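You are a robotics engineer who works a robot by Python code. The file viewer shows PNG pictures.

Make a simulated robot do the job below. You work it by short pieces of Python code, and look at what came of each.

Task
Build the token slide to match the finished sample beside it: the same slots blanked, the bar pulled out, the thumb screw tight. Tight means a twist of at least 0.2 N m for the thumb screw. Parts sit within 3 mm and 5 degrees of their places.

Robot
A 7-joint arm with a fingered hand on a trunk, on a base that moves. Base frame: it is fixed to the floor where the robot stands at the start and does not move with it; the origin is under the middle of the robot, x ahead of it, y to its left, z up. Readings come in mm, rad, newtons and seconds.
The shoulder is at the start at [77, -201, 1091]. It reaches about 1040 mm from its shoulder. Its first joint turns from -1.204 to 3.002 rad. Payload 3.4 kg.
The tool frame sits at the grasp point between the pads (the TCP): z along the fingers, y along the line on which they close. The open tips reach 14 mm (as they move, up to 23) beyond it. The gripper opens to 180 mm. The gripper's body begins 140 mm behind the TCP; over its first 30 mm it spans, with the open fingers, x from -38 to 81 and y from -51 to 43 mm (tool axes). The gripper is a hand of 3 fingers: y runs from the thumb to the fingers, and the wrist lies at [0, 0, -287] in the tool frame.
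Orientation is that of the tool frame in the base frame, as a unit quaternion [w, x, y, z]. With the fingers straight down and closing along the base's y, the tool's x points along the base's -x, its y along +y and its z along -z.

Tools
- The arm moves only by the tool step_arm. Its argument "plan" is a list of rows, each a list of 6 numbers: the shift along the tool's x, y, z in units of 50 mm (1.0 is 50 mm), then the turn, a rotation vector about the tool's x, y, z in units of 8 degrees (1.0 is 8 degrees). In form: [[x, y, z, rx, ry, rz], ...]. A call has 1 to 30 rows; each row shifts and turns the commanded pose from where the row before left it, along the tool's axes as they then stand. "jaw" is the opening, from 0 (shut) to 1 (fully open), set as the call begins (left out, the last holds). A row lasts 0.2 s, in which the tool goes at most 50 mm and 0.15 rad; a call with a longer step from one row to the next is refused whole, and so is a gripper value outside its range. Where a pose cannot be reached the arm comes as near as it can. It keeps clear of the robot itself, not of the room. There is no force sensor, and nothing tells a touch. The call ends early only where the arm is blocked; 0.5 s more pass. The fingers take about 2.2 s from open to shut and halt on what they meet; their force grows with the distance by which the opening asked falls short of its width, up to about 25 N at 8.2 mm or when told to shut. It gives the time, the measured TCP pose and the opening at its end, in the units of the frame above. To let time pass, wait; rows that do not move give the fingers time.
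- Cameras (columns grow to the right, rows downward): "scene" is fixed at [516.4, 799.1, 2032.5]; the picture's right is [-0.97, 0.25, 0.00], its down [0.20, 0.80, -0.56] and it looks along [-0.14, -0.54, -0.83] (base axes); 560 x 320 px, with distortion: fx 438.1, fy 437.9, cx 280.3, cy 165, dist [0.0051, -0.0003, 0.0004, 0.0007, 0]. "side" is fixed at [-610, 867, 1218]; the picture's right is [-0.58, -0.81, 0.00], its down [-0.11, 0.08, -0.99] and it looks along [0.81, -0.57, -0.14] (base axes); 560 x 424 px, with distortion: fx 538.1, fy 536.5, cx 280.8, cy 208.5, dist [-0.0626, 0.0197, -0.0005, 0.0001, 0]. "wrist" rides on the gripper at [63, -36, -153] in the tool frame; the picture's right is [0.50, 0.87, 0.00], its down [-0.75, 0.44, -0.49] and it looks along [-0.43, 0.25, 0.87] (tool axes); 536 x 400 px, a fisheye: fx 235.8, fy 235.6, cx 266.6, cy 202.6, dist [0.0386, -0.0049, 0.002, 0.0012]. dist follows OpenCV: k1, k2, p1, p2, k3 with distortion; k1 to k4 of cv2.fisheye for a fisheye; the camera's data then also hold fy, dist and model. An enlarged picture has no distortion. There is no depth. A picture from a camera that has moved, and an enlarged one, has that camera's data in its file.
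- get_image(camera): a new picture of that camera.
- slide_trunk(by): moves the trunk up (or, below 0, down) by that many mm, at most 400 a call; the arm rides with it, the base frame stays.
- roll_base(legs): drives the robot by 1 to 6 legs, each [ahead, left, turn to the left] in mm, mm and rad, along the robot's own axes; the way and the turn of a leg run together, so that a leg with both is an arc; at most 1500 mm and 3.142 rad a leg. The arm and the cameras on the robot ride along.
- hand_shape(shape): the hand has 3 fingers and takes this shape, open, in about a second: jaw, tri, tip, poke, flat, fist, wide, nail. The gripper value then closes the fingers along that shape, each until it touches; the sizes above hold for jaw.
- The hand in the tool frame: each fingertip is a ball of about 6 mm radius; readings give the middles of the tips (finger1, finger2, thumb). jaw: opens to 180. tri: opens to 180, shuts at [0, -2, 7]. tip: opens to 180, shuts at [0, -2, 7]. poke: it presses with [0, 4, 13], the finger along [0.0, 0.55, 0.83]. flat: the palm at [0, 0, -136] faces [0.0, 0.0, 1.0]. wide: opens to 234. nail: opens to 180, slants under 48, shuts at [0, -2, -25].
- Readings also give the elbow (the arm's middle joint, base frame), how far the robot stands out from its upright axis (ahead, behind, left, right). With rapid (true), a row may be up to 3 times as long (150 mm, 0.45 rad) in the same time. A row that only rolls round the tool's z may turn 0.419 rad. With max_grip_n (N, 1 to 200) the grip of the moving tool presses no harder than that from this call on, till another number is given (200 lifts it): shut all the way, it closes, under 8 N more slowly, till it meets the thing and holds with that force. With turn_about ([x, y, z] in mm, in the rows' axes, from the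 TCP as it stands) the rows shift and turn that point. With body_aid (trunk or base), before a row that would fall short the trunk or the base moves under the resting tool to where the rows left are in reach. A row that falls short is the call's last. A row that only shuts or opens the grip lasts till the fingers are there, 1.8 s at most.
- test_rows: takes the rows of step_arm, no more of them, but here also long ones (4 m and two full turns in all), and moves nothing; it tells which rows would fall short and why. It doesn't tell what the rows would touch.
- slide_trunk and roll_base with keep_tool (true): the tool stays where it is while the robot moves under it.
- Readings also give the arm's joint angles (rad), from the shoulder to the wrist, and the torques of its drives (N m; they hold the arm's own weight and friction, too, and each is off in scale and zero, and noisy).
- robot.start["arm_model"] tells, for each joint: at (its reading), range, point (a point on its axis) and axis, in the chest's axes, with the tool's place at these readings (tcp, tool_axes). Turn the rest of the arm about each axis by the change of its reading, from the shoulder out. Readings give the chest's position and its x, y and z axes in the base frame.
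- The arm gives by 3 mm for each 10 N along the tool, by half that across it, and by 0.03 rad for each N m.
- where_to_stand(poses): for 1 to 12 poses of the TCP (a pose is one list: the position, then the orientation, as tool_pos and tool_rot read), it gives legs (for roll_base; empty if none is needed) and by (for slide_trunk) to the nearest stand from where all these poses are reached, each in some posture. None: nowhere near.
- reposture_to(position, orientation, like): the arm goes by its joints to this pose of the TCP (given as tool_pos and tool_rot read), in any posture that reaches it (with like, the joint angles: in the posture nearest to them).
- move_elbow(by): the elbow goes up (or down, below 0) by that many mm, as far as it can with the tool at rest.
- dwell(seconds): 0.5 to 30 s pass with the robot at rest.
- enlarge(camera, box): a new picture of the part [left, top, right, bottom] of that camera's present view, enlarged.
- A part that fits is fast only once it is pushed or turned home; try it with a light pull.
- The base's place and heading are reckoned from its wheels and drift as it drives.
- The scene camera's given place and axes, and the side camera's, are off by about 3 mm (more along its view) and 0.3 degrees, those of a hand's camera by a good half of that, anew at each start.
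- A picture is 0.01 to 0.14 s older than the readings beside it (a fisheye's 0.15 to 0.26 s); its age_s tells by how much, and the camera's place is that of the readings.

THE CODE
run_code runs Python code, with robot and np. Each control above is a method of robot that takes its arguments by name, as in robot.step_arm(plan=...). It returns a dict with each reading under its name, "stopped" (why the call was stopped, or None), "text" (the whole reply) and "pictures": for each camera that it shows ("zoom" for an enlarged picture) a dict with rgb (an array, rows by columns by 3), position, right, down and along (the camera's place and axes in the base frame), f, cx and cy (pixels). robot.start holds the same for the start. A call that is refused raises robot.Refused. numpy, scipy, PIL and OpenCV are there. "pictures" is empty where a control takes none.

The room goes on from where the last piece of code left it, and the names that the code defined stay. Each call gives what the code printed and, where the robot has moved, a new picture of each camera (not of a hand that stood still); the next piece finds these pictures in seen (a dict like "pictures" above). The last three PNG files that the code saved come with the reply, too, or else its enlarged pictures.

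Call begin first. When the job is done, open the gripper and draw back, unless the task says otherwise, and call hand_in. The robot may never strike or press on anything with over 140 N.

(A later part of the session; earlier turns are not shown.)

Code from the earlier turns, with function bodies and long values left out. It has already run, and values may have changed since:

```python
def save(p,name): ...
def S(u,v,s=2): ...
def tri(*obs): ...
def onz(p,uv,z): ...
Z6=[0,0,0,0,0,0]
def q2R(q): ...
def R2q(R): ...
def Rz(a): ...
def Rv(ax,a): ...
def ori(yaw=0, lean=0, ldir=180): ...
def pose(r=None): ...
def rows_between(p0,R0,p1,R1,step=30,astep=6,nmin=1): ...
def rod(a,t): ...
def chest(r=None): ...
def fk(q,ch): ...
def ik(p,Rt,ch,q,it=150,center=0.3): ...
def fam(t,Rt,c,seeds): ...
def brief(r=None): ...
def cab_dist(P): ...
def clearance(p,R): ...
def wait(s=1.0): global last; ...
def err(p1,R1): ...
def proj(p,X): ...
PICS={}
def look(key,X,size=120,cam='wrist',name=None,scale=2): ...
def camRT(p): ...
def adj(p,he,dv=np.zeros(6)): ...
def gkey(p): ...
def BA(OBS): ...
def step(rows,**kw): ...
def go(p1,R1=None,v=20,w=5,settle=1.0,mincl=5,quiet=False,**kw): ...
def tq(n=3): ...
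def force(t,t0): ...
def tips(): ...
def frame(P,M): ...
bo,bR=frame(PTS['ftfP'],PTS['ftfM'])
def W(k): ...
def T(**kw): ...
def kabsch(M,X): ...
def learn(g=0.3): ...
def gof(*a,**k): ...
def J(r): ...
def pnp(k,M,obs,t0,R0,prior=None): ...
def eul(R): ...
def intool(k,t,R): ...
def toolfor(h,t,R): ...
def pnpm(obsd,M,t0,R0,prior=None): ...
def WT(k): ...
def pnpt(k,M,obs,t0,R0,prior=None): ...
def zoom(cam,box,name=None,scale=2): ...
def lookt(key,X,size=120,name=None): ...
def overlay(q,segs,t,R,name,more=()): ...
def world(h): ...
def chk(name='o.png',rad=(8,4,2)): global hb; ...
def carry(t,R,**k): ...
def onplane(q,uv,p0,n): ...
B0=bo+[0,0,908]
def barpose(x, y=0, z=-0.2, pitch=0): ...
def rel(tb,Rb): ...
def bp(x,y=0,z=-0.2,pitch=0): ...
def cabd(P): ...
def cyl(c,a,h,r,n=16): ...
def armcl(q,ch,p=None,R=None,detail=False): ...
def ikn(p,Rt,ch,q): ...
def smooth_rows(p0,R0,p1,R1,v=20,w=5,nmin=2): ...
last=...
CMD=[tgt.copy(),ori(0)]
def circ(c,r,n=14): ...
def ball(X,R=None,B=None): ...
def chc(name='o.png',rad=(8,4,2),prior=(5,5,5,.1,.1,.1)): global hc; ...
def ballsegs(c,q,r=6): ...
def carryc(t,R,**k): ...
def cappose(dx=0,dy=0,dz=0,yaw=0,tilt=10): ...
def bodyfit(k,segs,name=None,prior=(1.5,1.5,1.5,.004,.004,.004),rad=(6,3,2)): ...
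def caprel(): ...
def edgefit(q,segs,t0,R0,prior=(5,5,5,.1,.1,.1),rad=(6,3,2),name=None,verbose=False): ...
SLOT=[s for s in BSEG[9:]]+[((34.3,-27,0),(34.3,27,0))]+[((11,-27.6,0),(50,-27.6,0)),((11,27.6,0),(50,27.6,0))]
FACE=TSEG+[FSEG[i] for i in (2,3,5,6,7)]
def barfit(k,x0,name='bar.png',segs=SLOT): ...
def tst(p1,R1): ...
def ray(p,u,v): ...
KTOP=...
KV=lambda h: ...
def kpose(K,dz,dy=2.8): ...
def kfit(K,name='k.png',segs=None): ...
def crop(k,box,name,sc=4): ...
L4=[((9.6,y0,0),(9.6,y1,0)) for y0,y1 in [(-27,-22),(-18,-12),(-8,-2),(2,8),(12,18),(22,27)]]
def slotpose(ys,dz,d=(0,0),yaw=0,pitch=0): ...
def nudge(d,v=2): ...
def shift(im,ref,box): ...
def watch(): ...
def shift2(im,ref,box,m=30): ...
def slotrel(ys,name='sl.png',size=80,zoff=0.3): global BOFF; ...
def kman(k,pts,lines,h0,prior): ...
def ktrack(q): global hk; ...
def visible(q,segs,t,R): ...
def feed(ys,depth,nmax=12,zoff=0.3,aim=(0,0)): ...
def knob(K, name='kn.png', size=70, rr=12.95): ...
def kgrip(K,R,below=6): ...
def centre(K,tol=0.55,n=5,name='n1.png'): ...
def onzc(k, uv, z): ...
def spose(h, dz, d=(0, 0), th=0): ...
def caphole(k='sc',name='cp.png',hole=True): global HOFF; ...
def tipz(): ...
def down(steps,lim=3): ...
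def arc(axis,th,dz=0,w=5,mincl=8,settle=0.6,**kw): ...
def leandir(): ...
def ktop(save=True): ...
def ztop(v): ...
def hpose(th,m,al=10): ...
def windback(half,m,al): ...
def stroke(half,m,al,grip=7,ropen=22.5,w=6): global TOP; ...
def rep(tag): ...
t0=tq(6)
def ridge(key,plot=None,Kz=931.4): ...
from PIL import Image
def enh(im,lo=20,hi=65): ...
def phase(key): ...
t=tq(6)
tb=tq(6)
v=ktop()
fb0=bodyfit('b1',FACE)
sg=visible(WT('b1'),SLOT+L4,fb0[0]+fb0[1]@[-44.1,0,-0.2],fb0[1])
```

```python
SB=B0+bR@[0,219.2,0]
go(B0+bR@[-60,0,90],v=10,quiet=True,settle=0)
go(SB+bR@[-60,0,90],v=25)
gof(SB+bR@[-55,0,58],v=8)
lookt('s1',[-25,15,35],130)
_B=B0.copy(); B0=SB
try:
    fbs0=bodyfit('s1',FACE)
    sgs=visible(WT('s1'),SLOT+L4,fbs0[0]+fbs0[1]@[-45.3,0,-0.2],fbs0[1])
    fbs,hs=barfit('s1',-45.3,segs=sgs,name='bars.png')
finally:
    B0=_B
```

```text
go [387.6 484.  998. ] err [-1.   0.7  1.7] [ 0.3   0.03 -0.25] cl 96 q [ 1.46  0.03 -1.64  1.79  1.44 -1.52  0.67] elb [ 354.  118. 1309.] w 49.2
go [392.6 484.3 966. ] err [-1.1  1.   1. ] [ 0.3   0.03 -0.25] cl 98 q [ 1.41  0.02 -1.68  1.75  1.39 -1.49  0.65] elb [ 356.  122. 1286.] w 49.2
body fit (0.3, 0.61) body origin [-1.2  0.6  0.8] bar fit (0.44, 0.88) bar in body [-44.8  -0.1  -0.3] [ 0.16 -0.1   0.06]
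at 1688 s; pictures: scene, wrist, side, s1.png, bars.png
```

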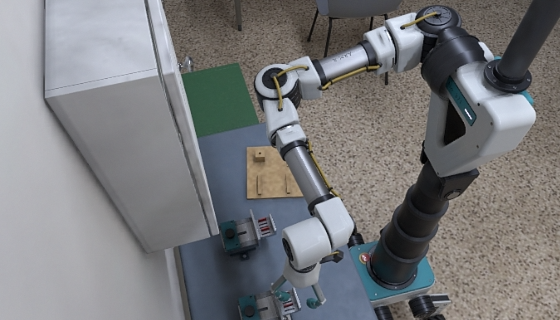

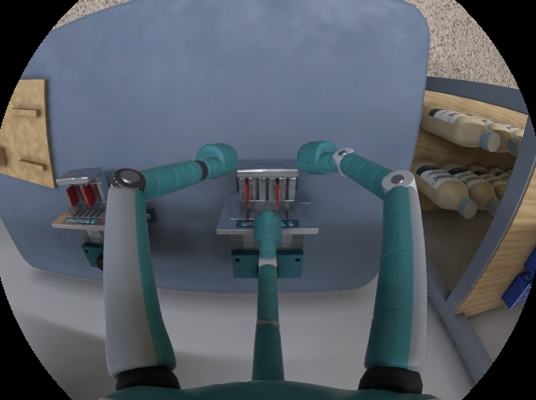

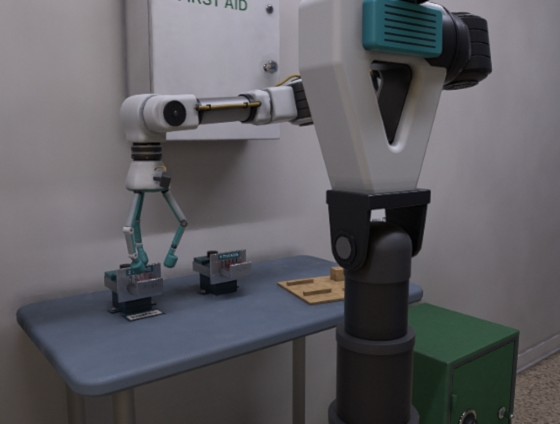

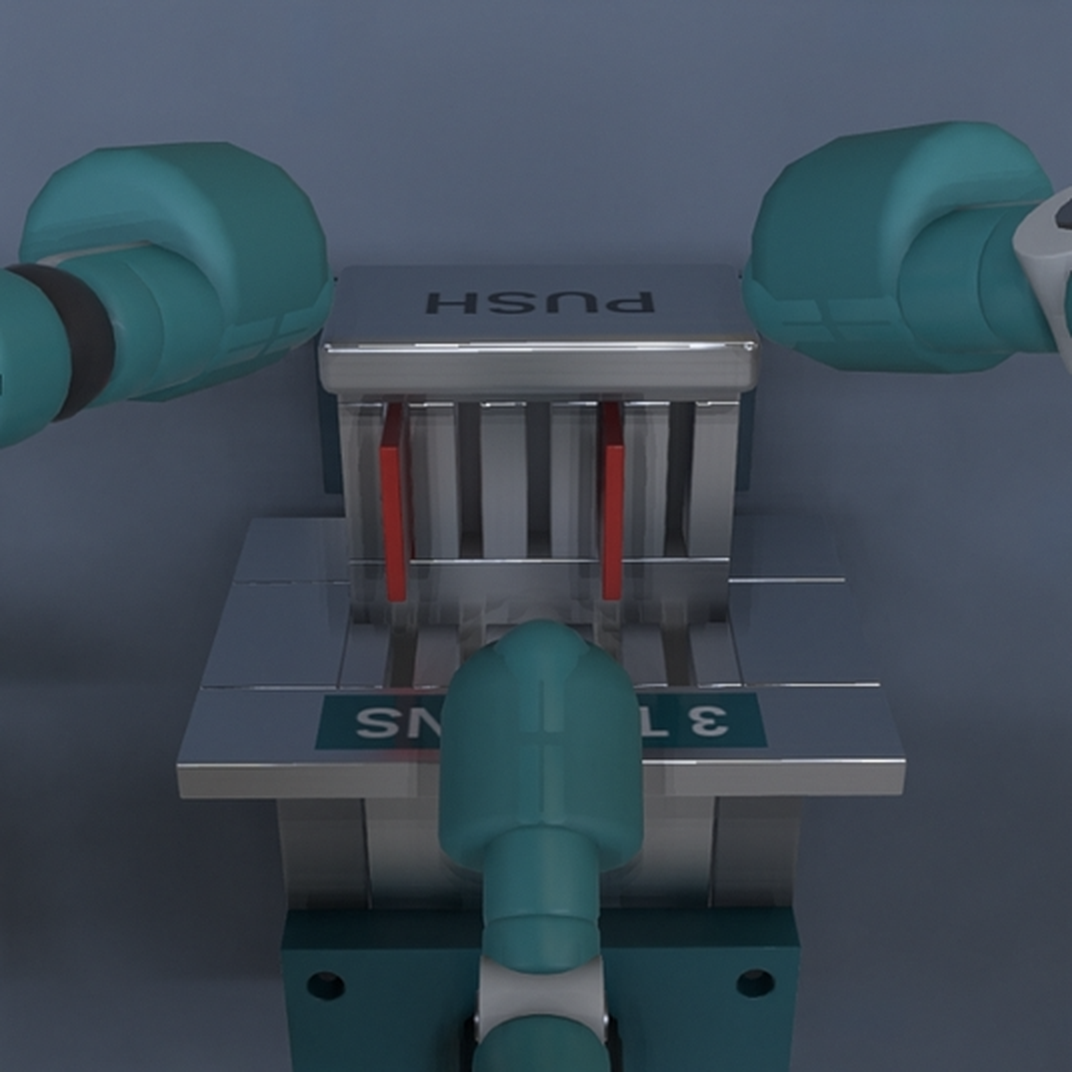

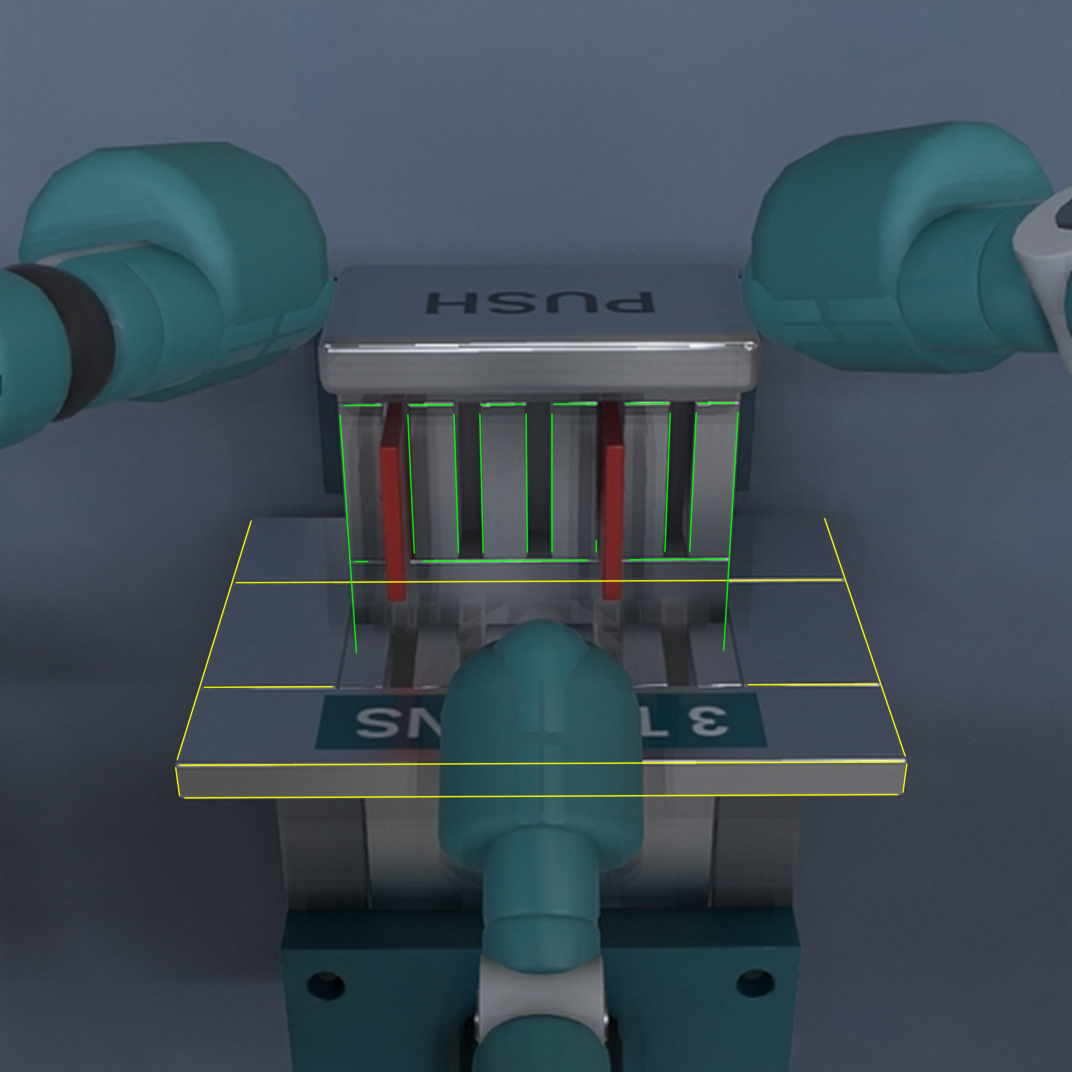

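```python
go(SB+bR@[-65,0,110],v=12,quiet=True,settle=0)
go([335,330,1070],v=25)
step([Z6]*8,jaw=1.0,max_grip_n=200); wait(1.5)
print(last['gripper_width'], pose()[0])
a=look('fo',B0+bR@[20,0,5],110,'side',name='fo.png'); b=look('fsam',SB+bR@[20,0,5],110,'side',name='fsam.png')
cur=robot.get_image(camera='scene')['pictures']['scene']['rgb']; st=robot.start['pictures']['scene']['rgb']
cur2=robot.get_image(camera='side')['pictures']['side']['rgb']; st2=robot.start['pictures']['side']['rgb']
im=np.vstack([np.hstack([st,cur]),np.hstack([st2,cur2])]).astype(np.uint8)
Image.fromarray(im).resize((int(im.shape[1]*1.4),int(im.shape[0]*1.4)),Image.LANCZOS).save('cmp.png')
```

```text
go [ 335.  330. 1070.] err [ 0.9 -1.4 -0.8] [ 0.24  0.02 -0.21] cl 89 q [ 1.54  0.44 -1.54  2.29  1.56 -1.61  0.76] elb [ 339.  -38. 1345.] w 49.2
179.8 [ 335.8  328.6 1069.2]
at 1698 s; pictures: scene, wrist, side, fo.png, fsam.png, cmp.png
```

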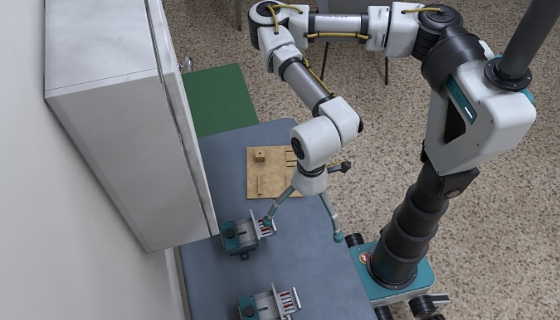

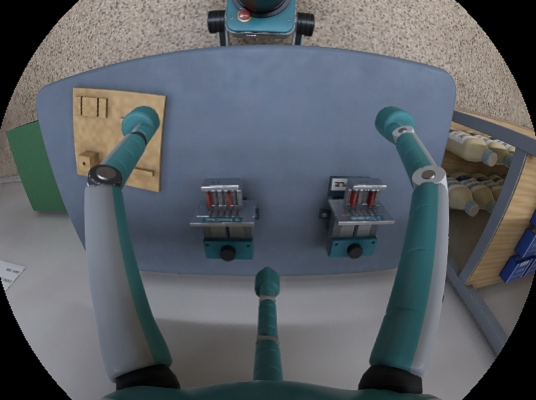

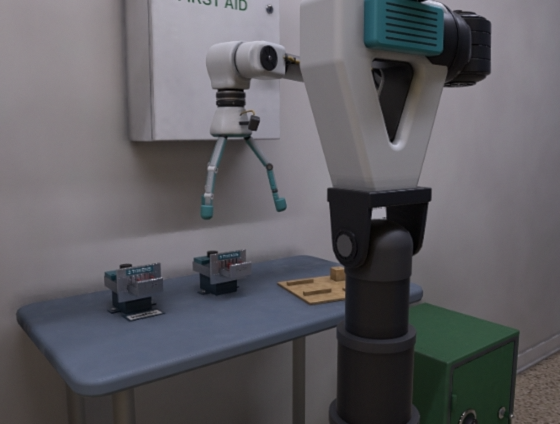

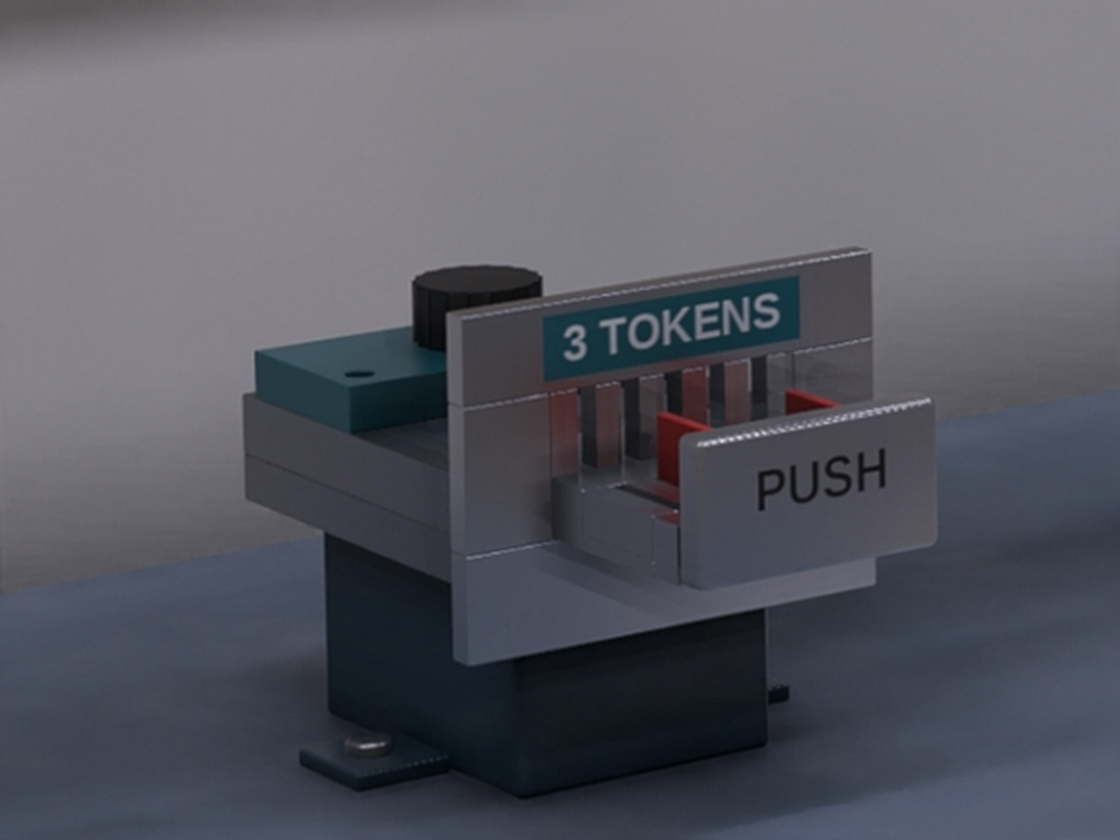

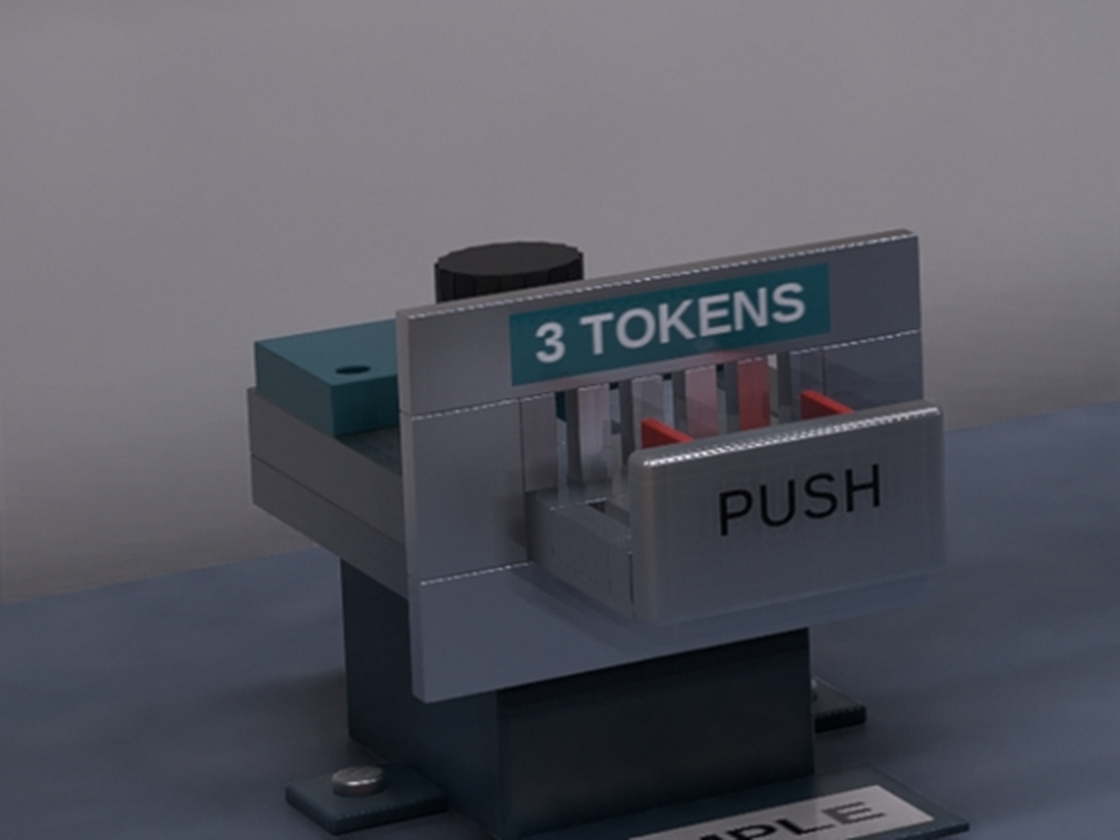

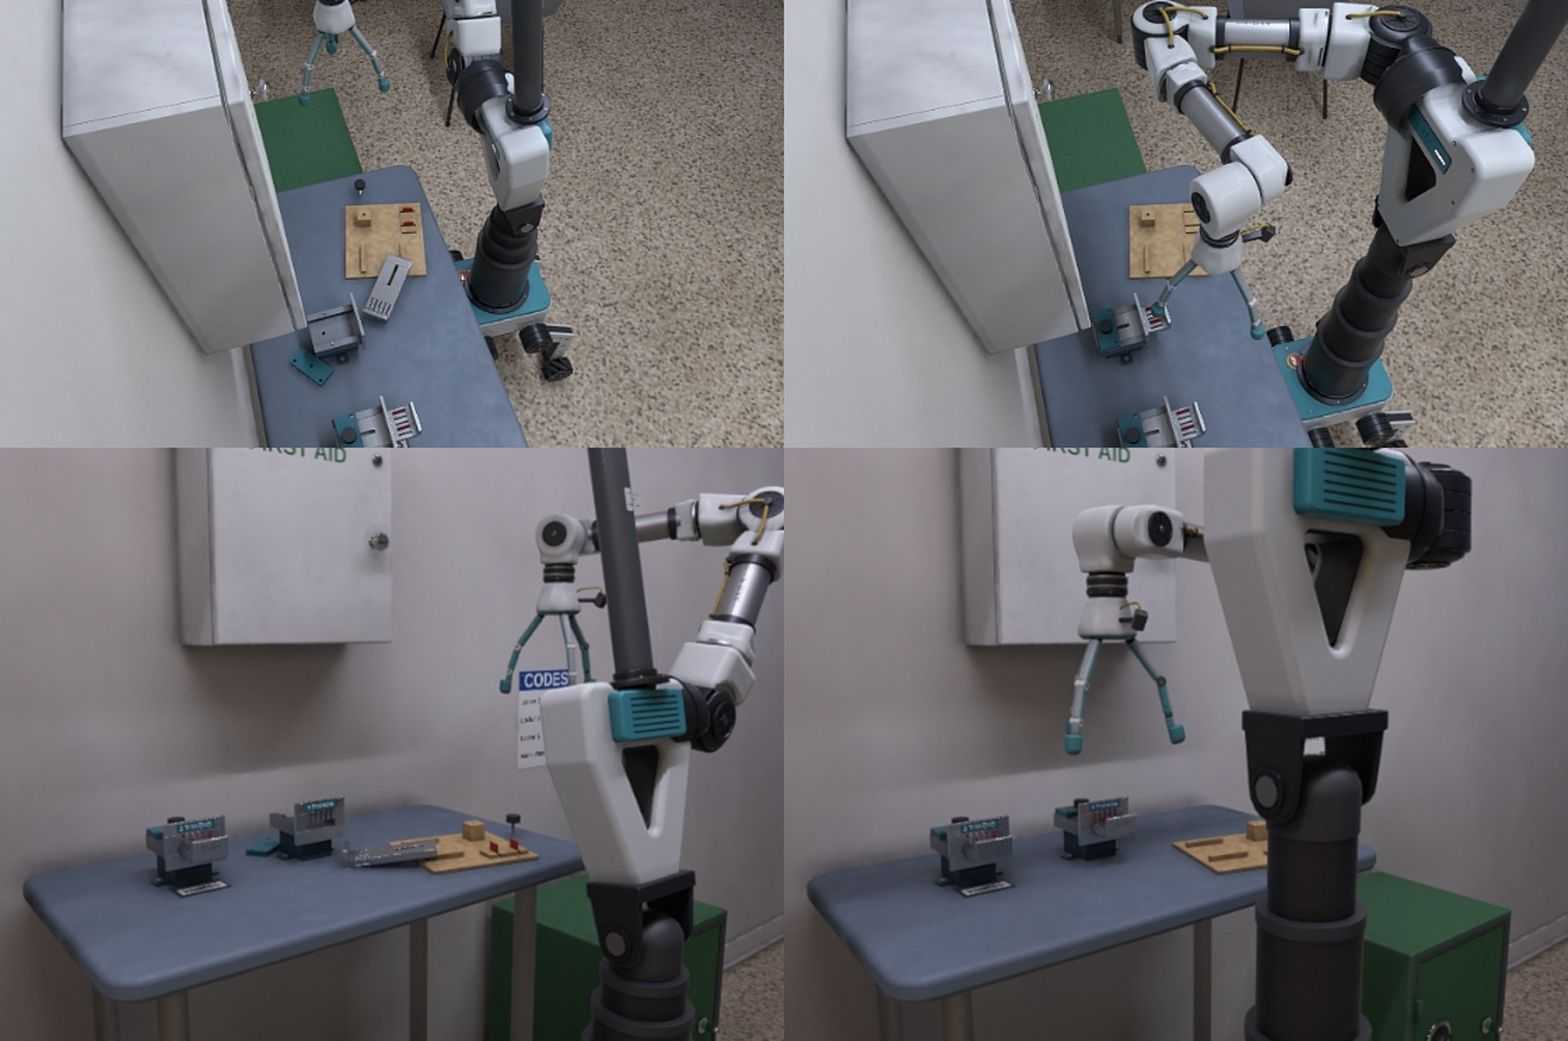

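```python
a=look('lo',B0+bR@[25,0,10],170,'wrist',name='lo.png'); b=look('ls',SB+bR@[25,0,10],170,'wrist',name='ls.png')
```

```text
at 1698 s; pictures: lo.png, ls.png
```

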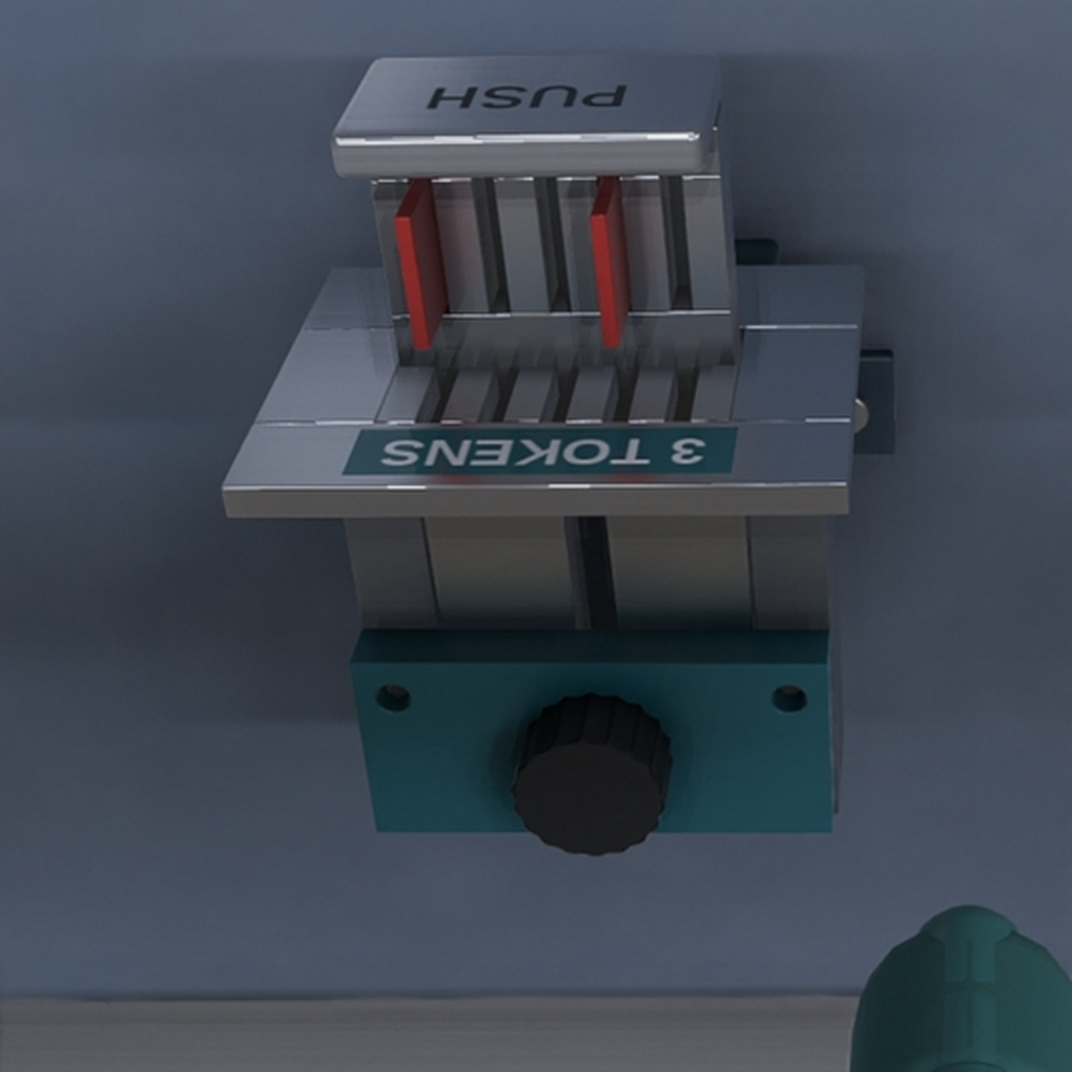

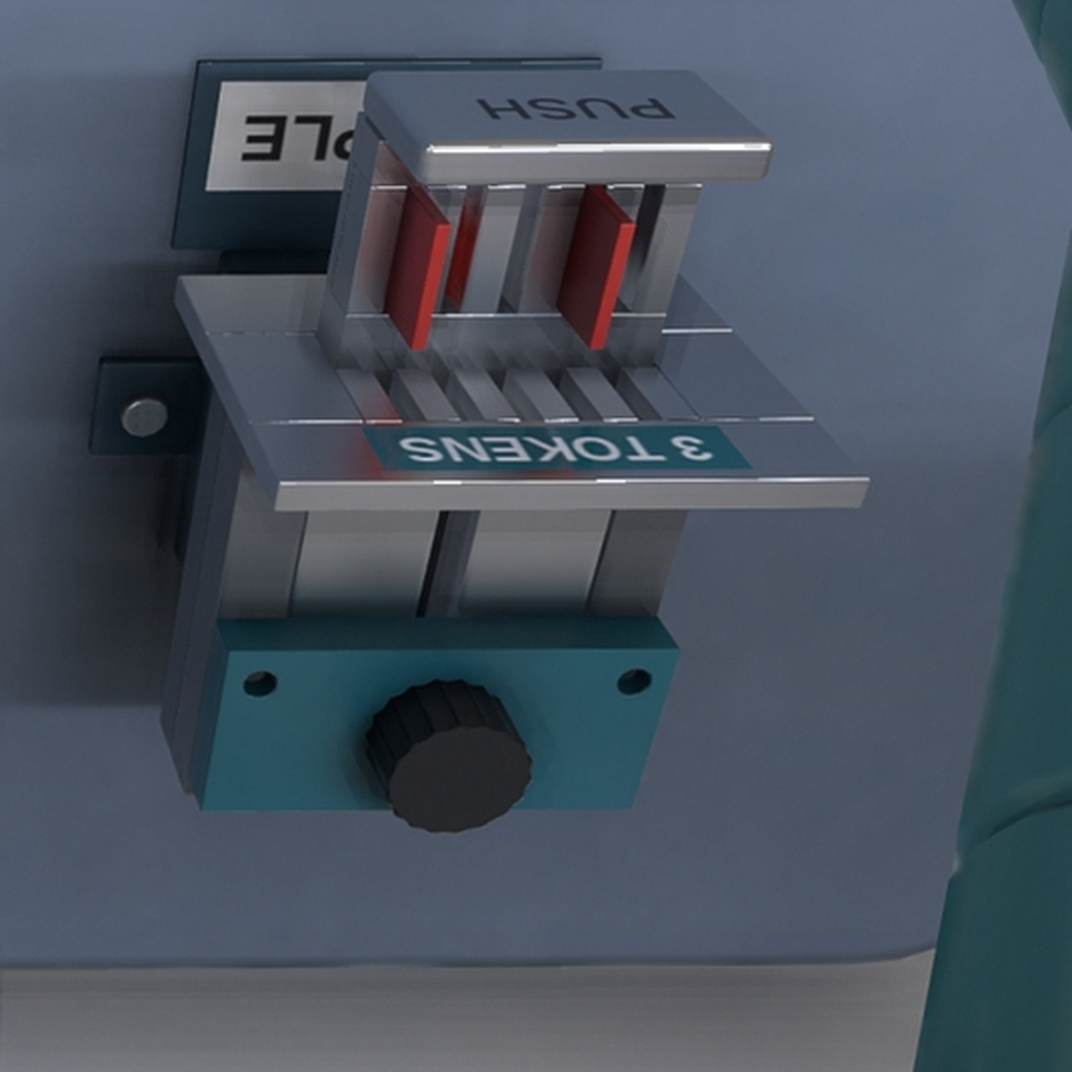

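Request:
hand_in()

```text
Handed in.
```

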